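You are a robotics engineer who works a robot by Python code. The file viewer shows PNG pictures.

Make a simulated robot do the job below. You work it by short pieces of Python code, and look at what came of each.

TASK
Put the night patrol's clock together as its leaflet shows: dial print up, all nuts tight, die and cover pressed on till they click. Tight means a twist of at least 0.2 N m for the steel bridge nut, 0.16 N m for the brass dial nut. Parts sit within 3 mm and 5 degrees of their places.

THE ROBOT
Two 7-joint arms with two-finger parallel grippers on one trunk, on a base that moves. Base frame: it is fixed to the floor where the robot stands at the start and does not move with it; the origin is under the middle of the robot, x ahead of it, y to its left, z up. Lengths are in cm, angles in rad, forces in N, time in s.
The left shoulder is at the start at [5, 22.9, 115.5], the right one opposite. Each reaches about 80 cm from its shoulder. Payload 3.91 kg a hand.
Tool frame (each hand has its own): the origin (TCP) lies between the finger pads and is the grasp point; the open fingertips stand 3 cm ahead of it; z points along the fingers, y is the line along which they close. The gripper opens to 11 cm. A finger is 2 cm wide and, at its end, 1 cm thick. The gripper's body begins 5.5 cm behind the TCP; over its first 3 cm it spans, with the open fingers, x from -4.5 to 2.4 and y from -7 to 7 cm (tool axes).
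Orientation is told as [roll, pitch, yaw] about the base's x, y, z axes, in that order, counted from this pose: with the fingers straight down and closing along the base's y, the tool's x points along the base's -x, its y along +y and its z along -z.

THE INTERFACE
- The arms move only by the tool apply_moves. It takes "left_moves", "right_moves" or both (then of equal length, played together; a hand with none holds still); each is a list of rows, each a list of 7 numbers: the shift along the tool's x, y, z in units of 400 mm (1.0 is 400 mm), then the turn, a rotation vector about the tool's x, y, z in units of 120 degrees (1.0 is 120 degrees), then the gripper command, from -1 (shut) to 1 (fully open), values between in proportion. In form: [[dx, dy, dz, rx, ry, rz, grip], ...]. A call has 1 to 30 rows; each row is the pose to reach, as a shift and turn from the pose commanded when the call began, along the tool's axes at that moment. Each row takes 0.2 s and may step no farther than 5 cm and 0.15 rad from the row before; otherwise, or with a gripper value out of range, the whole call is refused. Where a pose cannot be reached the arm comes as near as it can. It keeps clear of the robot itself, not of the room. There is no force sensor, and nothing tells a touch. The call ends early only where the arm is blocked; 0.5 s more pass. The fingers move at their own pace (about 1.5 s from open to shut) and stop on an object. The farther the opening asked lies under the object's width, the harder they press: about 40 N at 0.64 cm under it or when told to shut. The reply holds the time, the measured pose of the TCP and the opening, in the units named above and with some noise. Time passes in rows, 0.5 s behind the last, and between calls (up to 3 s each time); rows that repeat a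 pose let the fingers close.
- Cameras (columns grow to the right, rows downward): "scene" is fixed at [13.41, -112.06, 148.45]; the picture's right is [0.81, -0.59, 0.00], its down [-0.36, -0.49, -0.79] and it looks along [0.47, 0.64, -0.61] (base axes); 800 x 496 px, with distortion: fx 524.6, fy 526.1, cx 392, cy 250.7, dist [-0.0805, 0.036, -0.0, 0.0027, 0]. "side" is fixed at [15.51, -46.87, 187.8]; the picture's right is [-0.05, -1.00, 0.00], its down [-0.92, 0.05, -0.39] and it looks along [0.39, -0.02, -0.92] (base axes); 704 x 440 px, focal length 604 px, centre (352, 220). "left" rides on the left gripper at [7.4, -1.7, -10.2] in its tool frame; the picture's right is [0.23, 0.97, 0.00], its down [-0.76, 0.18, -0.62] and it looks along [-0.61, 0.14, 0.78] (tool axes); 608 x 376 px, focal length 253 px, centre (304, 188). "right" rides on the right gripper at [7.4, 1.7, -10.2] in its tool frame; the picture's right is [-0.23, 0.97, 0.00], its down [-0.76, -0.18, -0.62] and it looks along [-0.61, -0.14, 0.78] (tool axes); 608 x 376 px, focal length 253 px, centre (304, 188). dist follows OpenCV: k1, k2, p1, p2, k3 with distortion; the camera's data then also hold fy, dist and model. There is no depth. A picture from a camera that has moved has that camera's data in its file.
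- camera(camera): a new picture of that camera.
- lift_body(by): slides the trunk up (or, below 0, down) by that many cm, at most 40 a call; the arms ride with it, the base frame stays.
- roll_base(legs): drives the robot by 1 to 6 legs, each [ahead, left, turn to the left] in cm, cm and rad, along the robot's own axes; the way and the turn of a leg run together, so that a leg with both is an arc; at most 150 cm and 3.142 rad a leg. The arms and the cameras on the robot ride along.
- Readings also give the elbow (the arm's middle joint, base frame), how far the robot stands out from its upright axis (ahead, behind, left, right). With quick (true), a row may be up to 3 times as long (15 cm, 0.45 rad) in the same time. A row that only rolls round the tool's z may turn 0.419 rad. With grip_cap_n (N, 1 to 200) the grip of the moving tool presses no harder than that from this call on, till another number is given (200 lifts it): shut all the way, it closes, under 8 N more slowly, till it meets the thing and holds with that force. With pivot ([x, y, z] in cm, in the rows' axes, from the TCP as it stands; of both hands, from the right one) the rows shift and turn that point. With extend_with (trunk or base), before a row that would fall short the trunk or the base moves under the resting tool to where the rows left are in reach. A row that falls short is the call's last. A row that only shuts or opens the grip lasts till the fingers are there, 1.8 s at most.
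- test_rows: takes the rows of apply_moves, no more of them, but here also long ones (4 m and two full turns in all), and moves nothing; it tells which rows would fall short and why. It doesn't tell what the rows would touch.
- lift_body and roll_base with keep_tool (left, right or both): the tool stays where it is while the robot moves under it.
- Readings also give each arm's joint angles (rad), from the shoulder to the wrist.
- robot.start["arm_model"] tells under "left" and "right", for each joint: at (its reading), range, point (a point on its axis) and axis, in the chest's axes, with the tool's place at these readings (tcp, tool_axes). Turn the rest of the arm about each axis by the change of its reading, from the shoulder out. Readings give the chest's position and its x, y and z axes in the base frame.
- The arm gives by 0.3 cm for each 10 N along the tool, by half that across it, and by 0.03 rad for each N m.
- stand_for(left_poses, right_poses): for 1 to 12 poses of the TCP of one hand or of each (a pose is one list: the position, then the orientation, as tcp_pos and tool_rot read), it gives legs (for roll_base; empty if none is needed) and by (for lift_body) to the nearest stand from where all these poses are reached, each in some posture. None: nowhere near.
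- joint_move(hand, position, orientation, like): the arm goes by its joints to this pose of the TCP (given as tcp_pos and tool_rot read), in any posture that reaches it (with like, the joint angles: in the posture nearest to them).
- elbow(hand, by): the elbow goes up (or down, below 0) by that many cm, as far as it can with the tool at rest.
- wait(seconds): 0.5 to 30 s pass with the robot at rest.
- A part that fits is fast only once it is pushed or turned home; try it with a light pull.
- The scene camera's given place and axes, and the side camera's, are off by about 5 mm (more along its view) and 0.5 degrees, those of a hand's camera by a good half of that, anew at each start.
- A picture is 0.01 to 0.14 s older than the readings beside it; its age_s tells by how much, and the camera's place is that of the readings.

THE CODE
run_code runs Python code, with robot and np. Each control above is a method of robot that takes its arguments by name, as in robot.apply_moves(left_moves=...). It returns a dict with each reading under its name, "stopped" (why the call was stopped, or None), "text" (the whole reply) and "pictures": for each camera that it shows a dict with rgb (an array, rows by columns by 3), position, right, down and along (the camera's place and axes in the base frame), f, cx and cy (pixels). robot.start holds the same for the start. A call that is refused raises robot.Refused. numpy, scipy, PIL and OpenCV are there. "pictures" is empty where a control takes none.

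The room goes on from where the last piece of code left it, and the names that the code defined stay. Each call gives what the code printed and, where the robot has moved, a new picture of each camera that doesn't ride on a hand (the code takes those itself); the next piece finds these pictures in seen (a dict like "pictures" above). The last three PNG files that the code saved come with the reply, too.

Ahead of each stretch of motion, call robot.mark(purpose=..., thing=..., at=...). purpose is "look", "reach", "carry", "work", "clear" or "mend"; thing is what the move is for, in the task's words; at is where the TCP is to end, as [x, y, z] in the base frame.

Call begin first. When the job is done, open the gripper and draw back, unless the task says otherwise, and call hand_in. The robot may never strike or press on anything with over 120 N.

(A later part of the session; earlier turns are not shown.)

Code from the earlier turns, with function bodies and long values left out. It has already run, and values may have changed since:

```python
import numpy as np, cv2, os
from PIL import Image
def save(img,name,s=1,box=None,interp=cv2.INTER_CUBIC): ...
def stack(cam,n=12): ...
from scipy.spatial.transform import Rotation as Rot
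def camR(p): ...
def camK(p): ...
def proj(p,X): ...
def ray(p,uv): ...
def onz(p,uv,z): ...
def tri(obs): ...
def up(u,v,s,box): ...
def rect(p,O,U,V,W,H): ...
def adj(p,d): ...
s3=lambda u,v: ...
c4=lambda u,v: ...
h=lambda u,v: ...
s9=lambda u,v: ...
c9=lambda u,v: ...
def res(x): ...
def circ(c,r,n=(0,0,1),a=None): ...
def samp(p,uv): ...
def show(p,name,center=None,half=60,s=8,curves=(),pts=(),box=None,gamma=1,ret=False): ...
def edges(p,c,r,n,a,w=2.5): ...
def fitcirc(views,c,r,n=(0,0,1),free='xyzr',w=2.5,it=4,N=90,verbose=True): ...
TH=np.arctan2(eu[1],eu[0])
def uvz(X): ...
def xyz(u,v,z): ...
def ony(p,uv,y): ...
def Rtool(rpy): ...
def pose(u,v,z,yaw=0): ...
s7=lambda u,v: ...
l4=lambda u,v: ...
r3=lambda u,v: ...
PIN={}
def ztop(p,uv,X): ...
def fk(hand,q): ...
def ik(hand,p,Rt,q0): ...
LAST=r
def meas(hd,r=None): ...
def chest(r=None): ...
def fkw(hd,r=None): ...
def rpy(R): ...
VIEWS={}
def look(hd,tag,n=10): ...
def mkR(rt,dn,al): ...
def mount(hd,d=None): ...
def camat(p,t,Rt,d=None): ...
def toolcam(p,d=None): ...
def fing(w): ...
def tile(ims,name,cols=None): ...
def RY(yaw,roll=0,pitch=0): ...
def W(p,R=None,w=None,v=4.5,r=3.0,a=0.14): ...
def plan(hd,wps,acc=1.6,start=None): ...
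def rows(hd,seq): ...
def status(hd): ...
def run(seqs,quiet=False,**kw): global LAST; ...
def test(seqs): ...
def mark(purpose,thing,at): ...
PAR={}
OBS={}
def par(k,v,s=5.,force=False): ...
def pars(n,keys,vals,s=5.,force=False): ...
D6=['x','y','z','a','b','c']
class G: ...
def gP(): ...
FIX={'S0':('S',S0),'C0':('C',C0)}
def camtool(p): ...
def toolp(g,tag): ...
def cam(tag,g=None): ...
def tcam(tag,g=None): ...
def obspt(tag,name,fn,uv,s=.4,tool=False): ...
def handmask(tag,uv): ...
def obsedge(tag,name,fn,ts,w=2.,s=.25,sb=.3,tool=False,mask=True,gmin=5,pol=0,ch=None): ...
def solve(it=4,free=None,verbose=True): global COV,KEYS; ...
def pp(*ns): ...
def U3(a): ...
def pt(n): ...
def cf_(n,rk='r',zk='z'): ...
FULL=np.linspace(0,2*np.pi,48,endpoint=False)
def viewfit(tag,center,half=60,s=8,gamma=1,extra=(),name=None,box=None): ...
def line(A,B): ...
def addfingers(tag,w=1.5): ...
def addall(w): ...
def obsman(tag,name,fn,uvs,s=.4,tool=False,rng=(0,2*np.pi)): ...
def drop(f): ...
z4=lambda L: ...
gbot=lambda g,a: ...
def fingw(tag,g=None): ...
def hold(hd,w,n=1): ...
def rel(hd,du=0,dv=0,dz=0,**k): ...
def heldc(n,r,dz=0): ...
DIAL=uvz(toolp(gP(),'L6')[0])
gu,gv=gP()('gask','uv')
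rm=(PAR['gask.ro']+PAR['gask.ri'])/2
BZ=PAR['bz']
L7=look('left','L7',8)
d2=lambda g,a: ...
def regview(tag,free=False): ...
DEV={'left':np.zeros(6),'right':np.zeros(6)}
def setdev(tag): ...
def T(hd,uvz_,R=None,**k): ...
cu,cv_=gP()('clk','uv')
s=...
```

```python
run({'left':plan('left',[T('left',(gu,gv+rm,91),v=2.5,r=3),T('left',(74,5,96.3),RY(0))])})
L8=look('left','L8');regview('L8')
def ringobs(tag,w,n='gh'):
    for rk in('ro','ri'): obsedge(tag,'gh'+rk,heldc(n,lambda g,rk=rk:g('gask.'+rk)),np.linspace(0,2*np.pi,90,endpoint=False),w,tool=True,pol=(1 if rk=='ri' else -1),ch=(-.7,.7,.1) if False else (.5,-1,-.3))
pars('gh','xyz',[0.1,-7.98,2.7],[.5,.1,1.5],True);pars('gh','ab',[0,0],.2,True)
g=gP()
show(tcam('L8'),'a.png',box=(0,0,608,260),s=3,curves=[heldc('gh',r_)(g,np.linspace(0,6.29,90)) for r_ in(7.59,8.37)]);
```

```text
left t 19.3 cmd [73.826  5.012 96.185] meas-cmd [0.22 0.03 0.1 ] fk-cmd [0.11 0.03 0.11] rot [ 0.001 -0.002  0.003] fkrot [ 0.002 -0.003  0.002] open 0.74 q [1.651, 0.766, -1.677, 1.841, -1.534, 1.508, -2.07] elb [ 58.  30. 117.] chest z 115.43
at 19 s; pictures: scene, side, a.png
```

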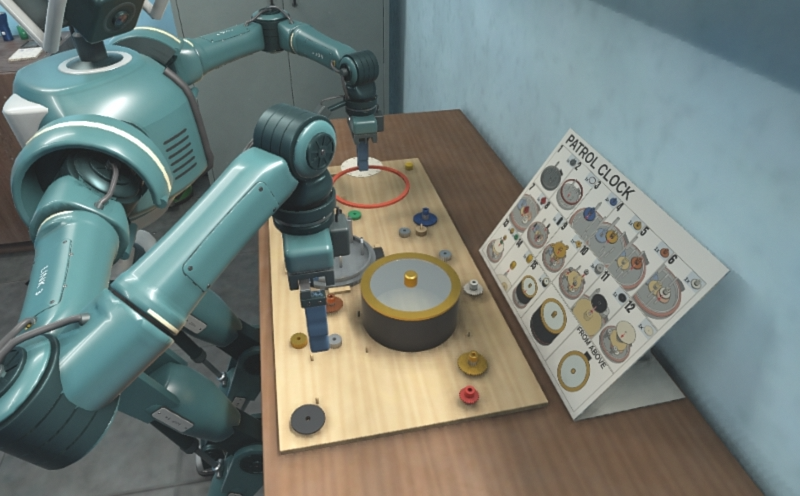

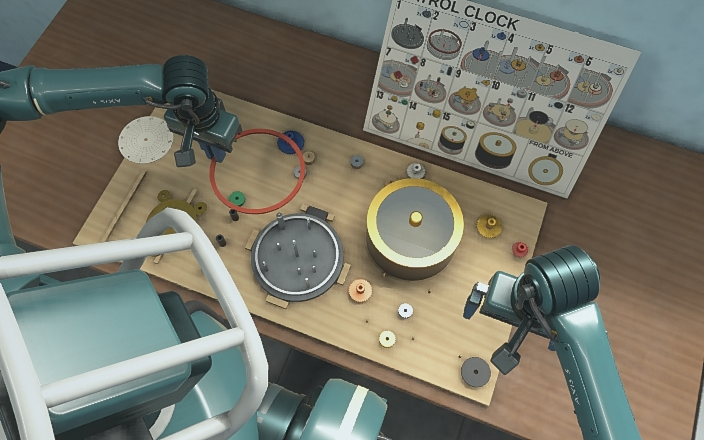

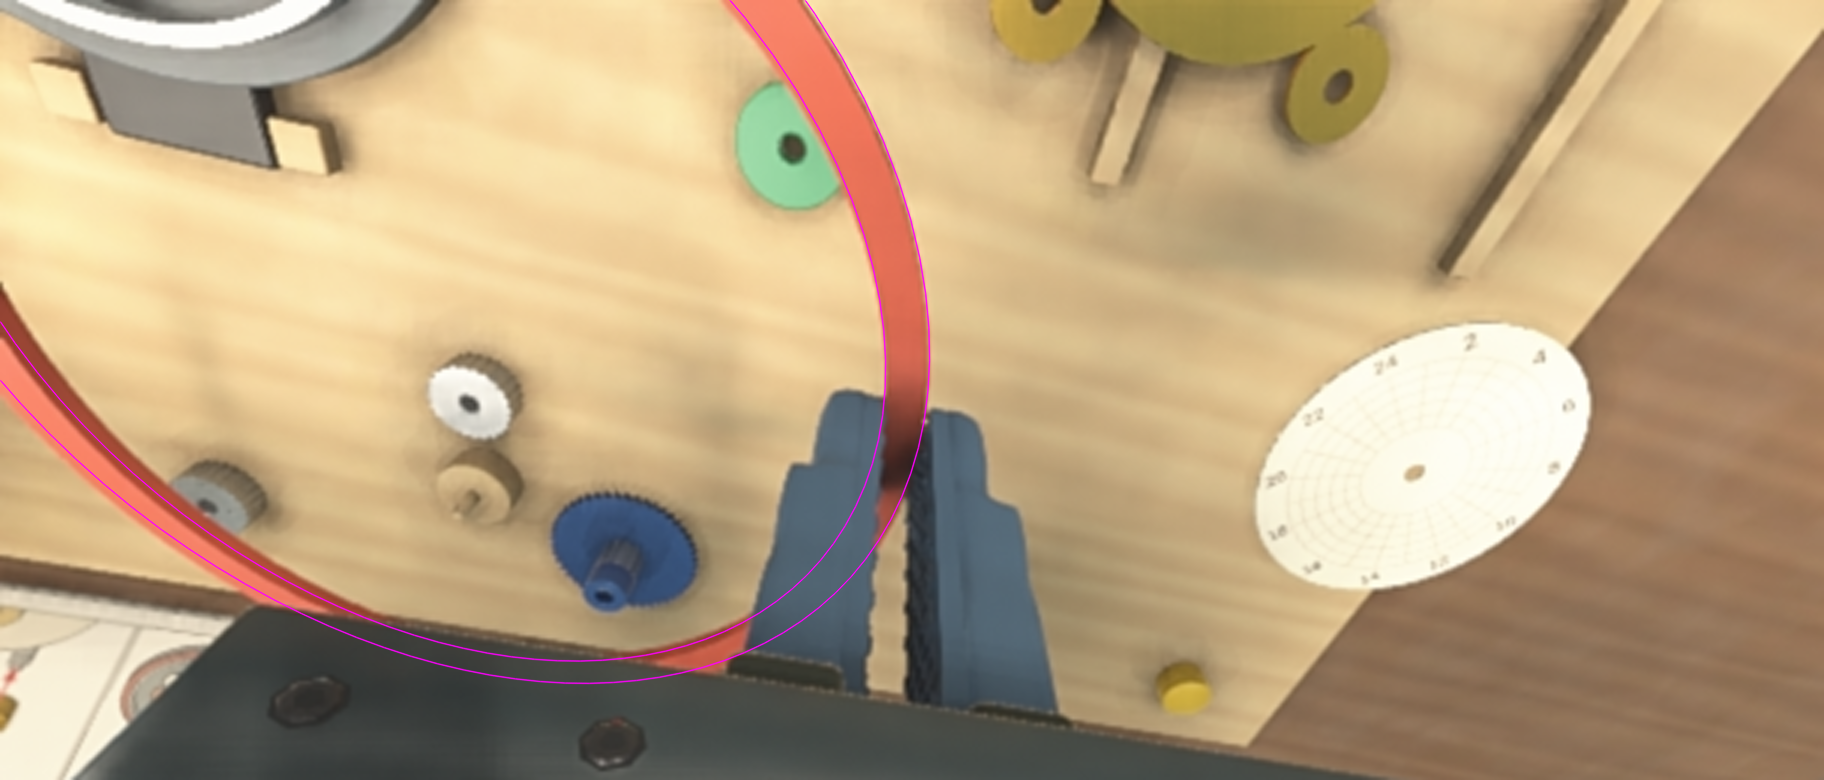

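```python
def inworld(tag,fn):
    def f(g,a):
        t,Rt=toolp(g,tag); return fn(g,a)@Rt.T+t
    return f
FIX['S8']=('S',stack('side',6));FIX['C8']=('C',stack('scene',6))
z3=lambda L:[up(*x,3,(0,0)) for x in L]
for n,uv in dict(green=(791,147),snut1=(469,403),blue=(604,597),dial2=(1414,472),die=(1185,693),bBL=(1247,745),snut2=(206,505),lugL=(1338,86)).items(): obspt('L8','p'+n,pt(n),r3(*uv),.4)
rk_=lambda k:(lambda g:g('gask.'+k))
for it in range(2):
    obsman('L8','ghro',heldc('gh',rk_('ro')),z3([(0,395),(120,510),(250,603),(798,0),(880,140),(925,300)]),.7,tool=True)
    obsman('L8','ghri',heldc('gh',rk_('ri')),z3([(0,332),(150,487),(320,608),(722,0),(820,130),(880,300)]),.7,tool=True)
    solve(2,free=['gh'],verbose=False)
pp('gh')
A90=np.linspace(0,2*np.pi,90,endpoint=False)
def facing(tag,fn,ts,sign,center):
    P_=fn(gP(),ts); d=cam(tag)['position']-P_; rad=P_-center; rad[:,2]=0; d[:,2]=0
    return ts[sign*(rad*d).sum(1)/np.linalg.norm(rad,axis=1)/np.linalg.norm(d,axis=1)<.15]
def ringall(htag,stag,w,n='gh'):
    fo=inworld(htag,heldc(n,rk_('ro')));fi=inworld(htag,heldc(n,rk_('ri')));c=fo(gP(),A90).mean(0)
    obsedge(htag,'ghro',heldc(n,rk_('ro')),A90,w,tool=True);obsedge(htag,'ghri',heldc(n,rk_('ri')),A90,w,tool=True)
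    for st in stag:
        obsedge(st,'ghro',fo,facing(st,fo,A90,1,c),w);obsedge(st,'ghri',fi,facing(st,fi,A90,-1,c),w)
for w in(1.5,1.):
    ringall('L8',['S8','C8'],w);addfingers('L8',1.2);obsedge('L8','dial2',d2,FULL,2)
    for rk in('ro','ri'): obsedge('L8','wall'+rk,cf_('clk',rk,'zw'),np.radians(np.linspace(-20,45,20)),2*w)
    solve(2)
pp('gh','gask','clk','fg','mleft','bz');setdev('L8')
viewfit('L8',None,s=3,box=(0,0,608,260),name='a.png');viewfit('S8',None,s=10,box=(195,115,320,230),name='b.png');
```

```text
gh x=-0.105(0.063) y=-7.927(0.035) z=2.875(0.172) a=-0.027(0.011) b=-0.035(0.021)
worst [(('L8', 'pdie'), np.float64(2.8)), (('L2', 'psnut2'), np.float64(2.4)), (('C0', 'pgreen'), np.float64(2.3)), (('C8', 'ghri'), np.float64(2.0)), (('R0', 'fe1'), np.float64(1.9)), (('C0', 'pbrass'), np.float64(1.8))]
worst [(('L2', 'psnut2'), np.float64(2.4)), (('C0', 'pgreen'), np.float64(2.3)), (('L8', 'pdie'), np.float64(2.1)), (('R0', 'fe1'), np.float64(1.9)), (('C0', 'pbrass'), np.float64(1.8)), (('L8', 'ft1'), np.float64(1.6))]
gh x=-0.129(0.024) y=-7.938(0.017) z=2.969(0.048) a=-0.016(0.003) b=-0.043(0.004)
gask u=82.220(0.028) v=9.594(0.021) z=83.611(0.045) ro=8.376(0.014) ri=7.590(0.014)
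clk u=64.787(0.026) v=-13.717(0.019) zw=85.072(0.047) ro=7.518(0.016) ri=7.076(0.015) zf=84.200(5.000) rf=8.300(5.000)
fg w=0.083(0.010) z=2.910(0.037) x=0.972(0.005)
mleft x=-0.122(0.017) y=0.324(0.010) z=0.149(0.038) a=-0.002(0.001) b=-0.001(0.001) c=0.001(0.001)
bz =83.178(0.043)
dev left [0.162 0.047 0.095] [ 0.001 -0.002  0.002] true [73.988  5.058 96.28 ]
at 19 s; pictures: a.png, b.png
```

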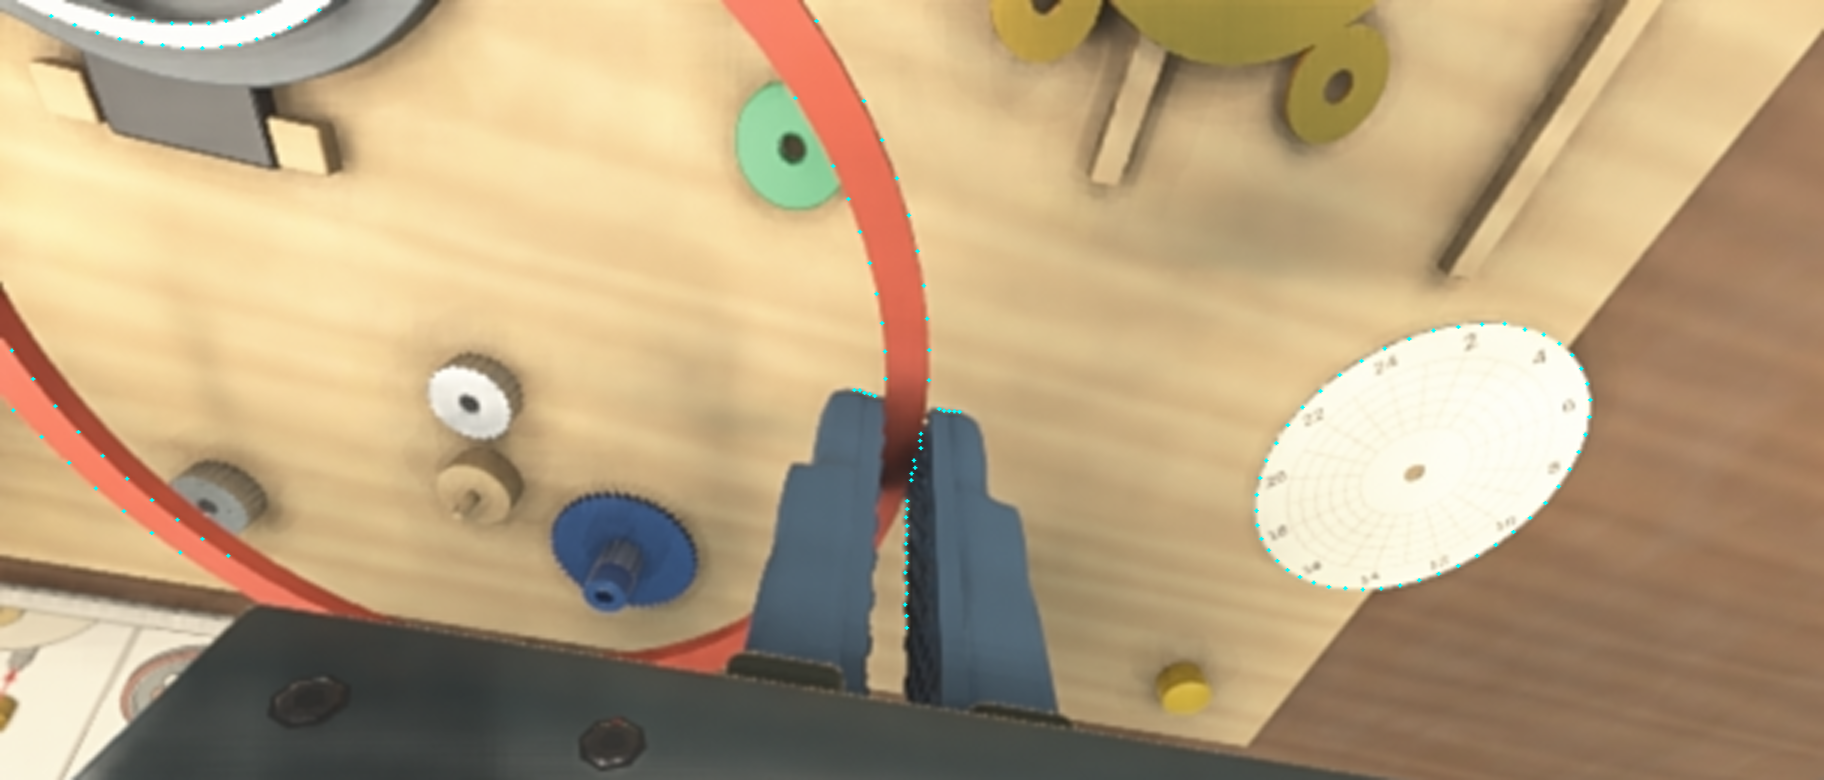

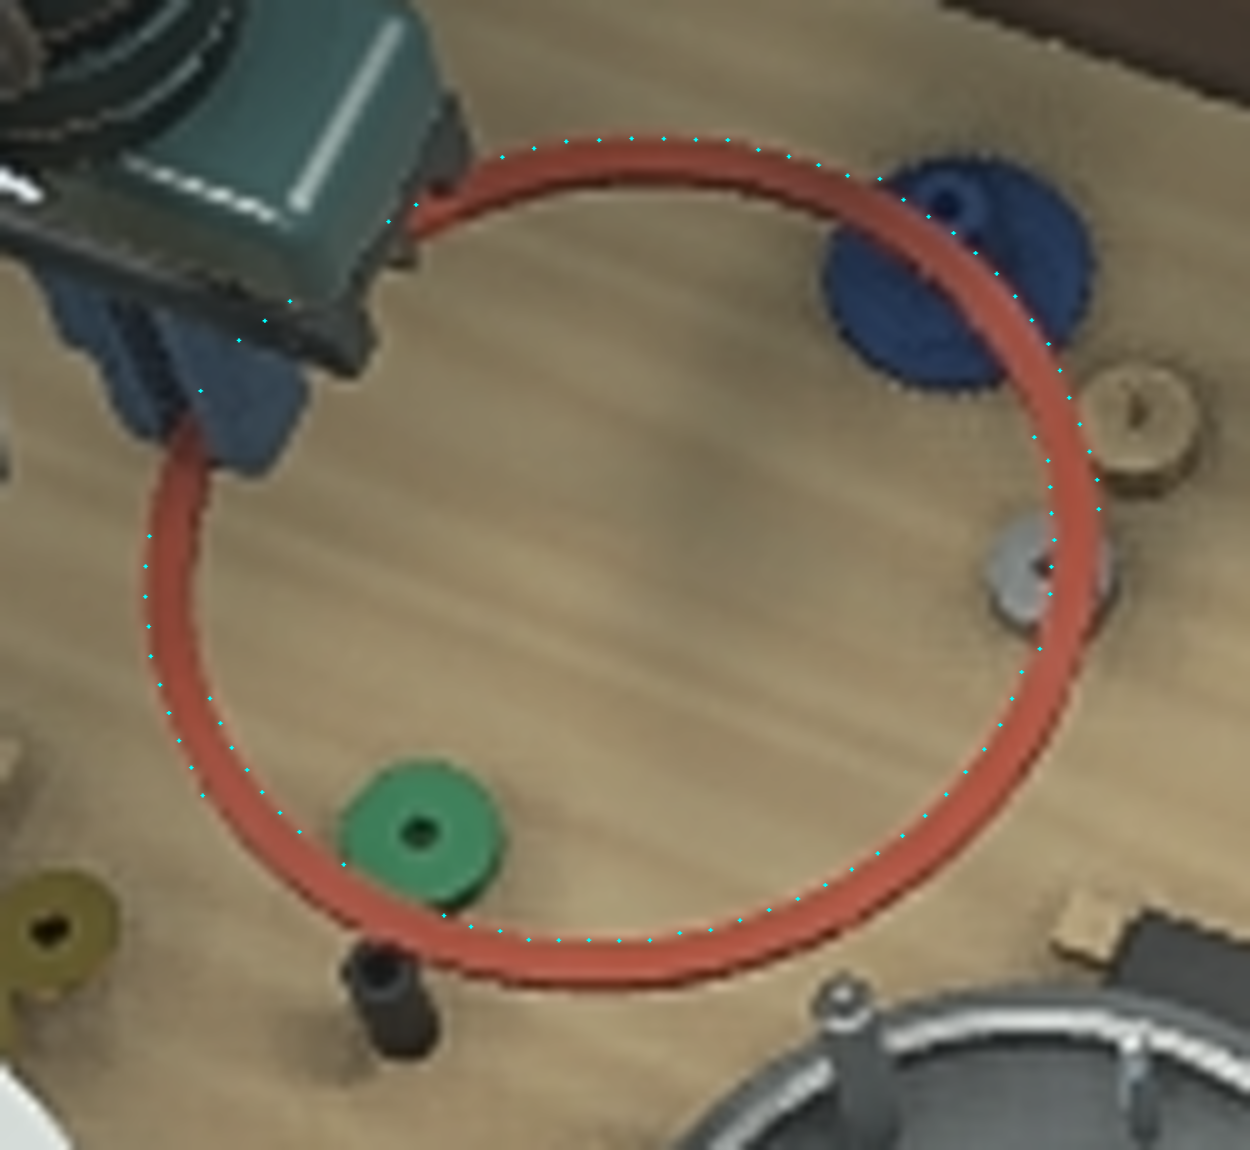

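```python
g=gP(); fo=inworld('L8',heldc('gh',rk_('ro')));fi=inworld('L8',heldc('gh',rk_('ri')))
im1=viewfit('C8',None,s=14,box=(322,150,422,218),extra=[fo(g,A90),fi(g,A90)]+fingw('L8'))
drop(lambda k:k[0]=='C8')
OBS['gh','grip']=lambda g:np.array([(g('gh.z')-g('gh.b')*7.94-2.62)/.06])
solve(3);pp('gh','mleft','fg')
g=gP();im2=viewfit('C8',None,s=14,box=(322,150,422,218),extra=[fo(g,A90),fi(g,A90)]+fingw('L8'))
Image.fromarray(im1).save('a.png');Image.fromarray(im2).save('b.png')
for k in OBS:
    if k[1][:2]=='gh' or k[0]=='gh': print(k,OBS[k](g).round(1))
```

```text
worst [(('L2', 'psnut2'), np.float64(2.6)), (('C0', 'pgreen'), np.float64(2.1)), (('L8', 'pdie'), np.float64(1.9)), (('R0', 'fe1'), np.float64(1.9)), (('C0', 'pbrass'), np.float64(1.8)), (('gh', 'grip'), np.float64(1.8))]
gh x=-0.030(0.025) y=-7.960(0.016) z=2.644(0.040) a=-0.007(0.003) b=-0.003(0.004)
mleft x=-0.125(0.017) y=0.323(0.010) z=0.140(0.036) a=-0.002(0.001) b=-0.001(0.001) c=0.001(0.001)
fg w=0.083(0.010) z=2.904(0.036) x=0.972(0.005)
('L8', 'ghro') [-0.4 -1.3 -1.2 -0.9 -0.8 -0.3  0.1  0.9  0.6  0.3  0.5 -0.   0.4 -0.   1.2  0.8 -1.4]
('L8', 'ghri') [ 1.4  1.   0.3  0.7  0.2  0.5 -0.2 -0.5 -0.3 -0.5 -0.9 -0.2 -0.5 -0.4 -0.2 -0.7 -0.2  0.3  0.6]
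('S8', 'ghro') [-0.9 -0.   0.2  0.4  0.4 -0.1  0.4  0.1  0.   0.2  0.5  1.1  1.7  1.9  1.7  1.6 -0.1 -0.3 -0.5  0.1  0.2  0.3  0.1 -0.5  0.4  0.2  0.1 -0.  -1.4
 -0.7 -0.5 -0.8 -0.6 -0.6 -0.4 -0.2 -0.4  0.1  0.6  0.5  0.  -0.4 -0.1]
('S8', 'ghri') [ 0.5  0.5 -0.1 -0.1 -0.2 -0.  -0.3 -0.1 -0.1  1.  -0.5  0.1  0.4 -0.   0.3 -0.2 -0.8  0.9  0.4 -0.1 -0.1  0.1  0.1  0.  -0.1  0.1  0.3  0.2  0.1
  0.3  0.2 -0.2  0.6 -0.1  0.4  0.6  0.3 -0.3  0.5 -0.1]
('gh', 'grip') [0.7]
at 19 s; pictures: a.png, b.png
```

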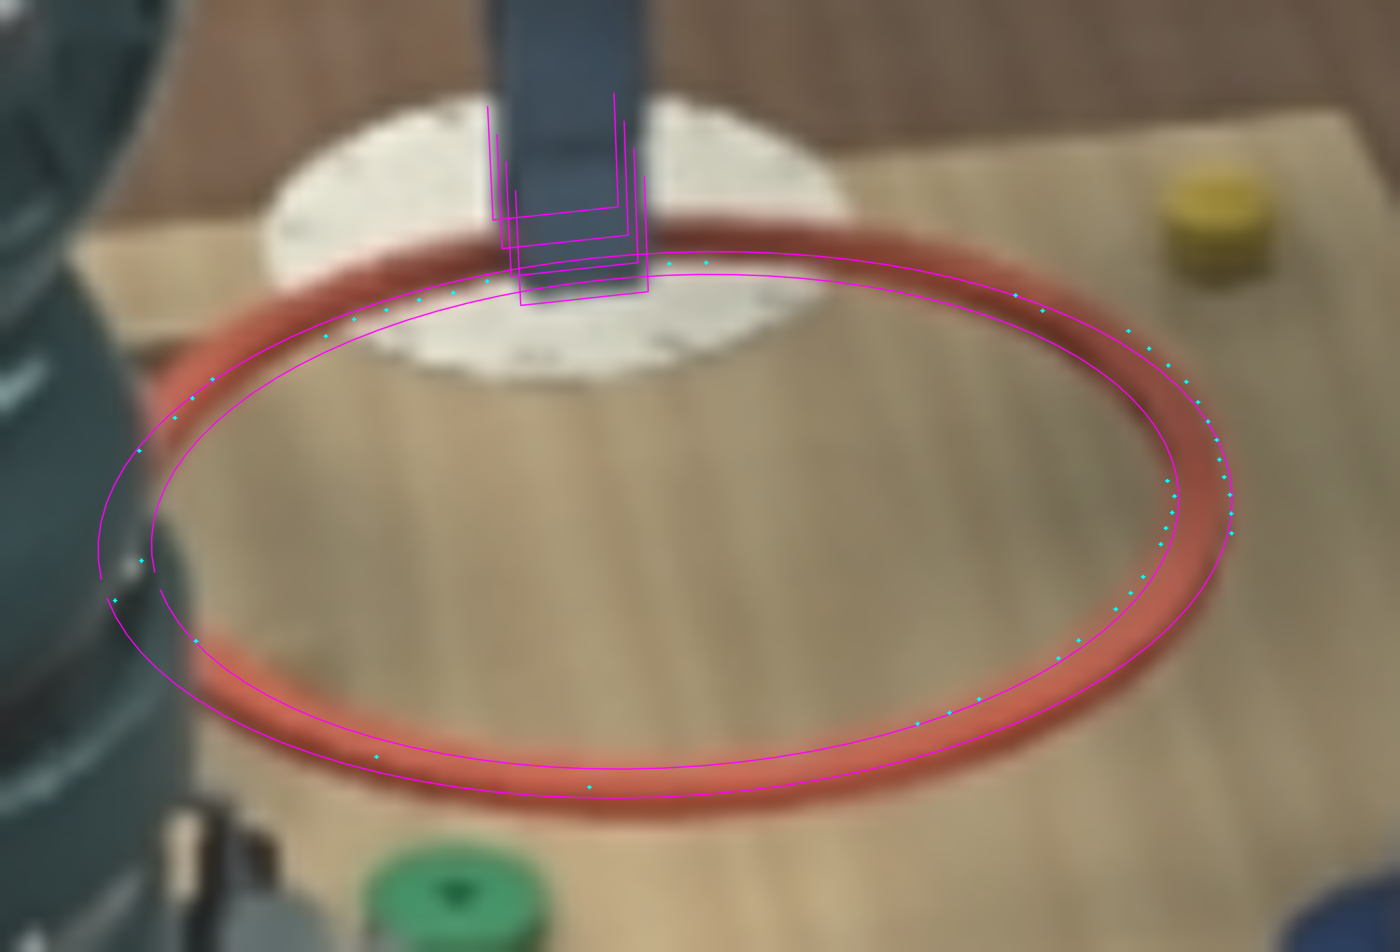

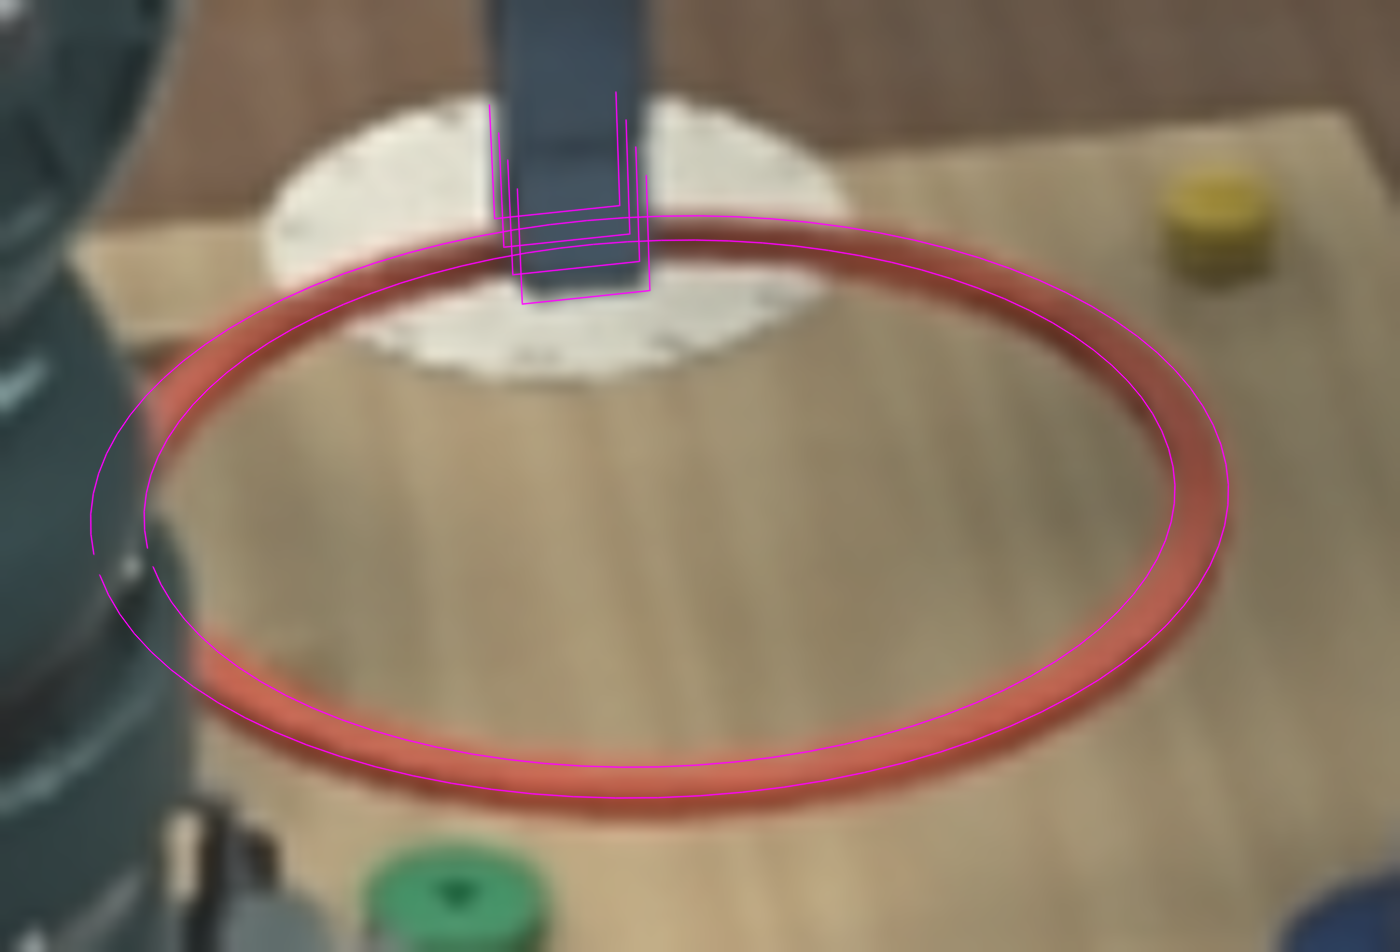

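```python
setdev('L8')
def TP(hd,X,R,c,**k):
    return T(hd,uvz(U3(X)-R@np.array(c)),R,**k)
cu,cv_,zw=gP()('clk',['u','v','zw']); gc_=gP()('gh','xyz'); Rg=RY(0,.04,0)
s=plan('left',[TP('left',(cu,cv_,93.6),RY(0),gc_,r=1.2,v=3),TP('left',(cu,cv_-.03,86.5),Rg,gc_,v=2)])
run({'left':s})
L9=look('left','L9');regview('L9');FIX['S9']=('S',stack('side',6))
g=gP(); fo=inworld('L9',heldc('gh',rk_('ro')));fi=inworld('L9',heldc('gh',rk_('ri')))
viewfit('L9',None,s=4,box=(0,0,440,260),name='a.png',extra=[fi(g,A90),cf_('clk','ro','zw')(g,A90)]);
```

```text
dev left [0.174 0.041 0.101] [ 0.001 -0.002  0.002] true [74.     5.053 96.286]
left t 21.7 cmd [64.58  -5.938 89.359] meas-cmd [-0.04  0.15  0.02] fk-cmd [0.15 0.04 0.02] rot [ 0.001 -0.002  0.004] fkrot [ 0.002 -0.002  0.004] open 0.74 q [1.562, 0.473, -1.803, 2.028, -1.684, 1.403, -1.573] elb [ 63.  23. 115.] chest z 115.49
at 22 s; pictures: scene, side, a.png
```

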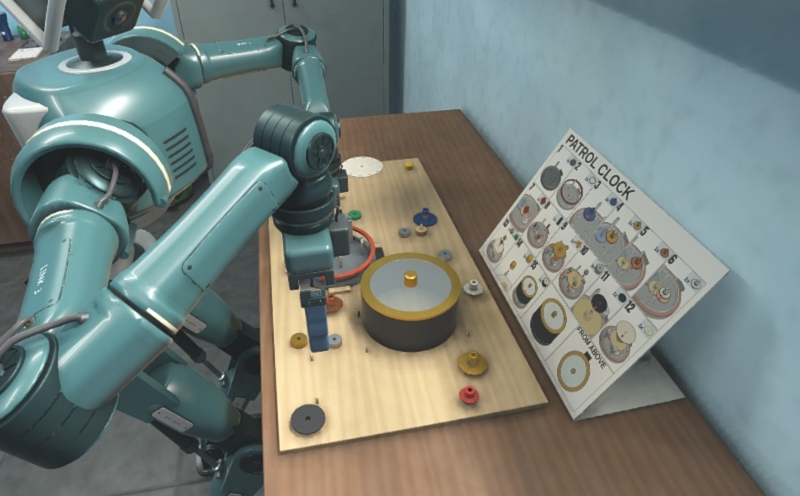

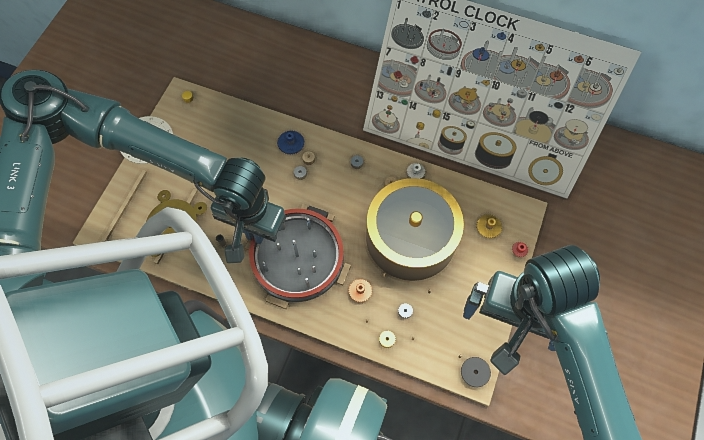

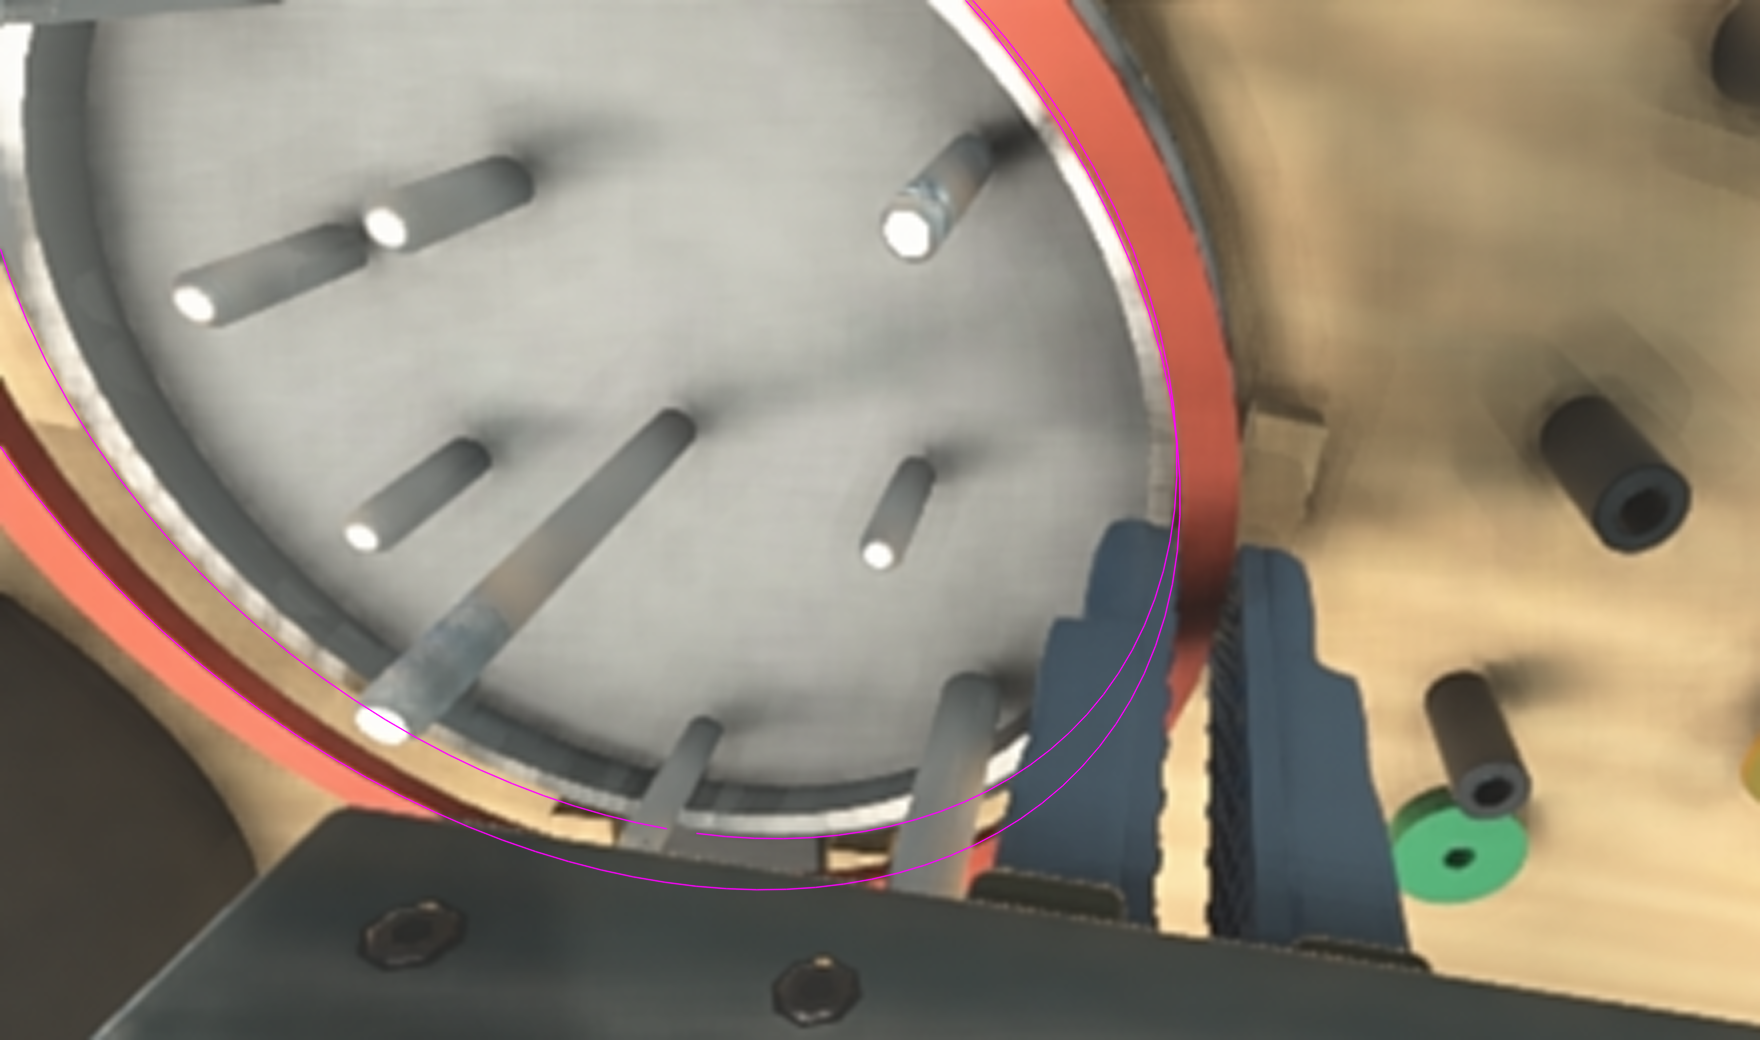

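```python
PINS=['arbor','pBlue','pCop','pSil','pRed','stL','stF','stB','post']
zk={'arbor':'za','post':'zp',**{k:'zw' for k in('pBlue','pCop','pSil','pRed')},**{k:'zs' for k in('stL','stF','stB')}}
pars('pin',['za','zp','zw','zs','r','rt','rp'],[91.5,90.4,86.9,88.2,.25,.19,.55],[1,1,1,1,.05,.05,.1])
for n in PINS: pars(n,'uv',uvz(PIN[n])[:2]+[.1,.17],.5)
OBS['arbor','c']=lambda g:(g('arbor','uv')-g('clk','uv'))/.01
ptop=lambda n:(lambda g:U3(np.r_[g(n,'uv'),g('pin.'+zk[n])]))
pbase=lambda n:(lambda g:U3(np.r_[g(n,'uv'),g('clk.zf')]))
def sil(cpos,axis,r,sg):
    def f(g,t):
        C=axis(g,t); ax=axis(g,t+1e-2)-C; ax/=np.linalg.norm(ax,axis=1)[:,None]; d=cpos-C; d-=(d*ax).sum(1)[:,None]*ax; D=np.linalg.norm(d,axis=1)[:,None]; d/=D
        rr=r(g) if callable(r) else r; k=rr/D
        return C+rr*(k*d+sg*np.sqrt(1-k*k)*np.cross(ax,d))
    return f
def vaxis(n): return lambda g,t:U3(np.c_[np.tile(g(n,'uv'),(len(t),1)),t])
def pinobs(tag,n,z0=None,z1=None,top=True,w=1.5,side=True):
    zt=PAR['pin.'+zk[n]]
    if top: obsedge(tag,'top'+n,lambda g,a:circ(ptop(n)(g),g('pin.rt'),(0,0,1),a),np.linspace(0,2*np.pi,16,endpoint=False),w,s=.3,sb=.5,gmin=8)
    if side:
        for sg in(-1,1): obsedge(tag,'sil%d'%sg+n,sil(cam(tag)['position'],vaxis(n),lambda g:g('pin.rp' if n=='post' else 'pin.r'),sg),np.linspace(z0 or 84.4,z1 or zt-.3,10),w,s=.3,sb=.25,gmin=4)
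u4=lambda u,v:up(u,v,4,(0,0))
for n,uv in dict(pRed=(385,227),pSil=(194,303),pCop=(362,536),pBlue=(878,554),arbor=(382,724),stL=(907,233)).items(): obspt('L9','pt'+n,ptop(n),u4(*uv),.4)
for n,uv in dict(pRed=(508,181),pSil=(345,247),pCop=(469,458),pBlue=(917,473),arbor=(674,428),stL=(968,152),stB=(706,732),post=(972,697)).items(): obspt('L9','pb'+n,pbase(n),u4(*uv),1.)
for n,uv in dict(stF=(910,82),pRed=(979,162),pSil=(896,192),pCop=(912,295),arbor=(1017,329),pBlue=(1120,309),stL=(1192,164),post=(1124,475)).items(): obspt('L2','pt'+n,ptop(n),up(*uv,4,(60,0)),.35)
for n,uv in dict(stF=(1203,693),pRed=(1148,622),pSil=(1251,606),pCop=(1255,496),arbor=(1111,428),pBlue=(1001,448),stL=(902,574),post=(1010,241),stB=(1214,277)).items(): obspt('S0','pt'+n,ptop(n),s7(*uv),.5)
for n,uv in dict(arbor=(568,703),stL=(353,745),stF=(381,977),stB=(843,795),post=(731,603),pCop=(652,958),pSil=(526,1001),pRed=(452,945)).items(): obspt('C0','pt'+n,ptop(n),c9(*uv),.6)
for n,uv in dict(sp2=(1643,508),sp3=(1492,791),green=(1458,857)).items(): obspt('L9','p'+n,pt(n),u4(*uv),.5)
solve(3,verbose=False)
for w in(1.5,1.):
    for n in('pRed','pSil','pCop','pBlue','arbor','stL'): pinobs('L9',n,w=w,z1=89 if n=='arbor' else None)
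    pinobs('L9','stB',84.4,85.5,False,w);pinobs('L9','post',84.4,85.5,False,w)
    obsedge('L9','wallri',cf_('clk','ri','zw'),A90,w);obsedge('L9','wallro',cf_('clk','ro','zw'),np.radians(np.linspace(-80,20,30)),w)
    obsedge('L9','wallb',cf_('clk','ri','zf'),np.radians(np.linspace(-130,20,30)),w)
    obsedge('L9','ghro',heldc('gh',rk_('ro')),A90,w,tool=True);obsedge('L9','ghri',heldc('gh',rk_('ri')),A90,w,tool=True)
    solve(2)
pp('pin','clk','gh','mleft',*PINS);setdev('L9')
g=gP();print('ring centre',uvz(fi(g,A90).mean(0)))
viewfit('L9',None,s=5,box=(0,0,330,240),name='a.png');
```

```text
worst [(('L2', 'ptpost'), np.float64(2.8)), (('L2', 'psnut2'), np.float64(2.5)), (('L9', 'pgreen'), np.float64(2.3)), (('L8', 'pdie'), np.float64(2.0)), (('R0', 'fe1'), np.float64(1.9)), (('C0', 'pbrass'), np.float64(1.8))]
worst [(('L2', 'ptpost'), np.float64(2.6)), (('L2', 'psnut2'), np.float64(2.5)), (('L9', 'pgreen'), np.float64(2.4)), (('L8', 'pdie'), np.float64(2.0)), (('R0', 'fe1'), np.float64(1.8)), (('C0', 'pbrass'), np.float64(1.8))]
pin za=91.545(0.041) zp=90.130(0.146) zw=86.869(0.046) zs=88.297(0.067) r=0.295(0.003) rt=0.177(0.007) rp=0.498(0.048)
clk u=64.769(0.024) v=-13.706(0.018) zw=85.094(0.042) ro=7.509(0.014) ri=7.082(0.012) zf=84.207(0.047) rf=8.300(5.000)
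gh x=-0.063(0.022) y=-7.941(0.014) z=2.643(0.037) a=-0.005(0.003) b=-0.007(0.003)
mleft x=-0.125(0.017) y=0.326(0.009) z=0.123(0.035) a=-0.002(0.000) b=-0.001(0.001) c=0.001(0.001)
arbor u=64.765(0.025) v=-13.715(0.019)
pBlue u=64.742(0.027) v=-10.202(0.019)
pCop u=65.862(0.029) v=-16.735(0.024)
pSil u=63.124(0.026) v=-17.733(0.025)
pRed u=61.813(0.025) v=-15.481(0.022)
stL u=60.265(0.027) v=-9.729(0.020)
stF u=60.167(0.038) v=-17.814(0.038)
stB u=70.602(0.060) v=-13.724(0.033)
post u=68.837(0.059) v=-9.047(0.045)
dev left [0.099 0.004 0.02 ] [ 0.001 -0.001  0.003] true [64.679 -5.934 89.379]
ring centre [ 64.751 -13.765  86.425]
at 22 s; pictures: a.png
```

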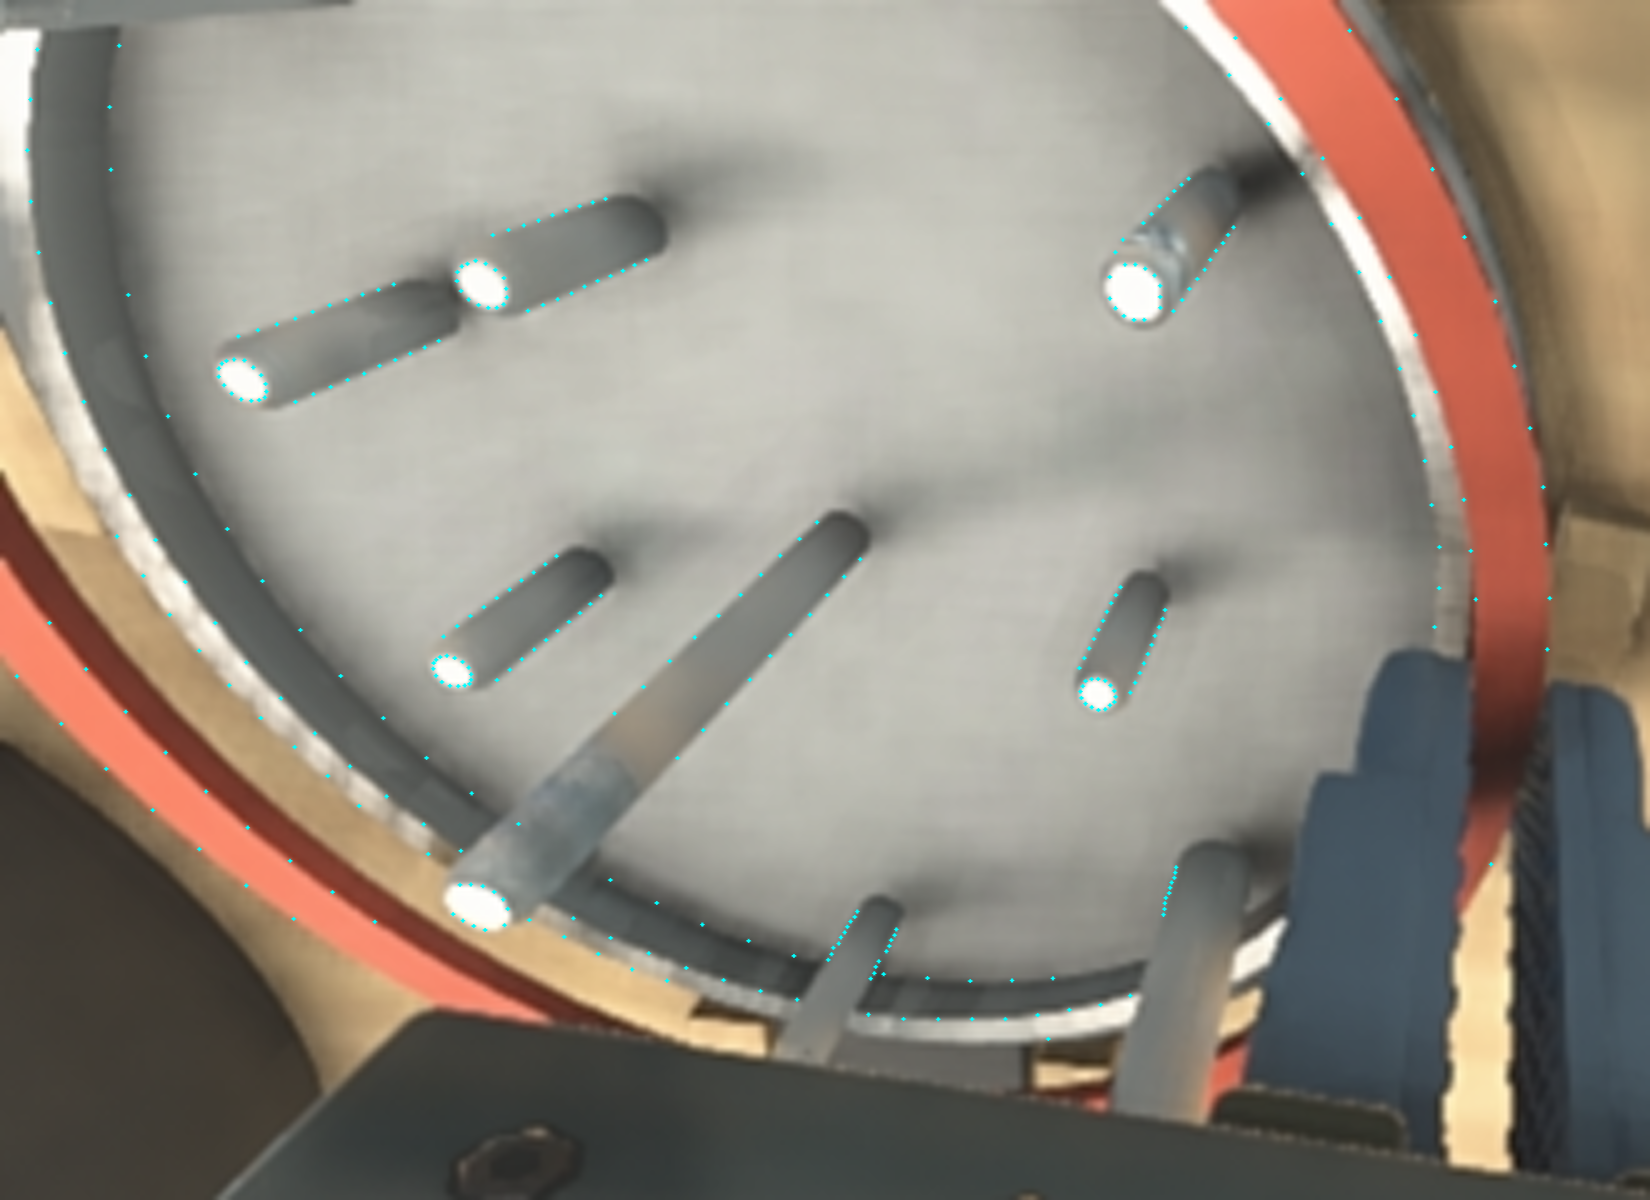

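```python
cu,cv_=gP()('clk','uv');gc_=gP()('gh','xyz')
run({'left':plan('left',[TP('left',(cu,cv_-.025,85.2),Rg,gc_,v=.45)])})
L10=look('left','L10');regview('L10')
def clockobs(tag,pins,w=1.5,wall=True,bases=()):
    for n in pins: pinobs(tag,n,w=w,z1=89 if n=='arbor' else None)
    if wall: obsedge(tag,'wallri',cf_('clk','ri','zw'),A90,w)
pars('gh2','xyzab',gP()('gh','xyzab'),[.3,.05,.3,.05,.05],True)
OBS['gh2','grip']=lambda g:np.array([(g('gh2.z')-g('gh2.b')*7.94-2.68)/.05])
for w in(2.5,1.2):
    clockobs('L10',('pRed','pSil','pCop','pBlue','stL'),w)
    obsedge('L10','ghro',heldc('gh2',rk_('ro')),A90,w,tool=True);obsedge('L10','ghri',heldc('gh2',rk_('ri')),A90,w*.7,tool=True)
    solve(2,verbose=False)
pp('gh2','clk');setdev('L10');print(uvz(inworld('L10',heldc('gh2',1))(gP(),A90).mean(0)))
viewfit('L10',None,s=4,box=(0,0,400,240),name='a.png');
show(adj(stack('side',6),gP()('S',D6)),'b.png',U3([cu,cv_,85]),60,10);
```

```text
left t 22.6 cmd [64.607 -5.906 88.138] meas-cmd [ 0.03  0.07 -0.09] fk-cmd [0.05 0.03 0.03] rot [-0.001 -0.003  0.005] fkrot [-0.001 -0.     0.005] open 0.74 q [1.539, 0.471, -1.82, 2.021, -1.714, 1.384, -1.571] elb [ 63.  23. 114.] chest z 115.49
gh2 x=-0.055(0.025) y=-7.945(0.018) z=2.591(0.034) a=0.011(0.004) b=-0.008(0.004)
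clk u=64.781(0.023) v=-13.700(0.017) zw=85.068(0.040) ro=7.508(0.014) ri=7.080(0.011) zf=84.186(0.045) rf=8.300(5.000)
dev left [0.043 0.012 0.023] [-0.001 -0.001  0.004] true [64.65  -5.893 88.161]
[ 64.713 -13.735  85.27 ]
at 23 s; pictures: scene, side, a.png, b.png
```

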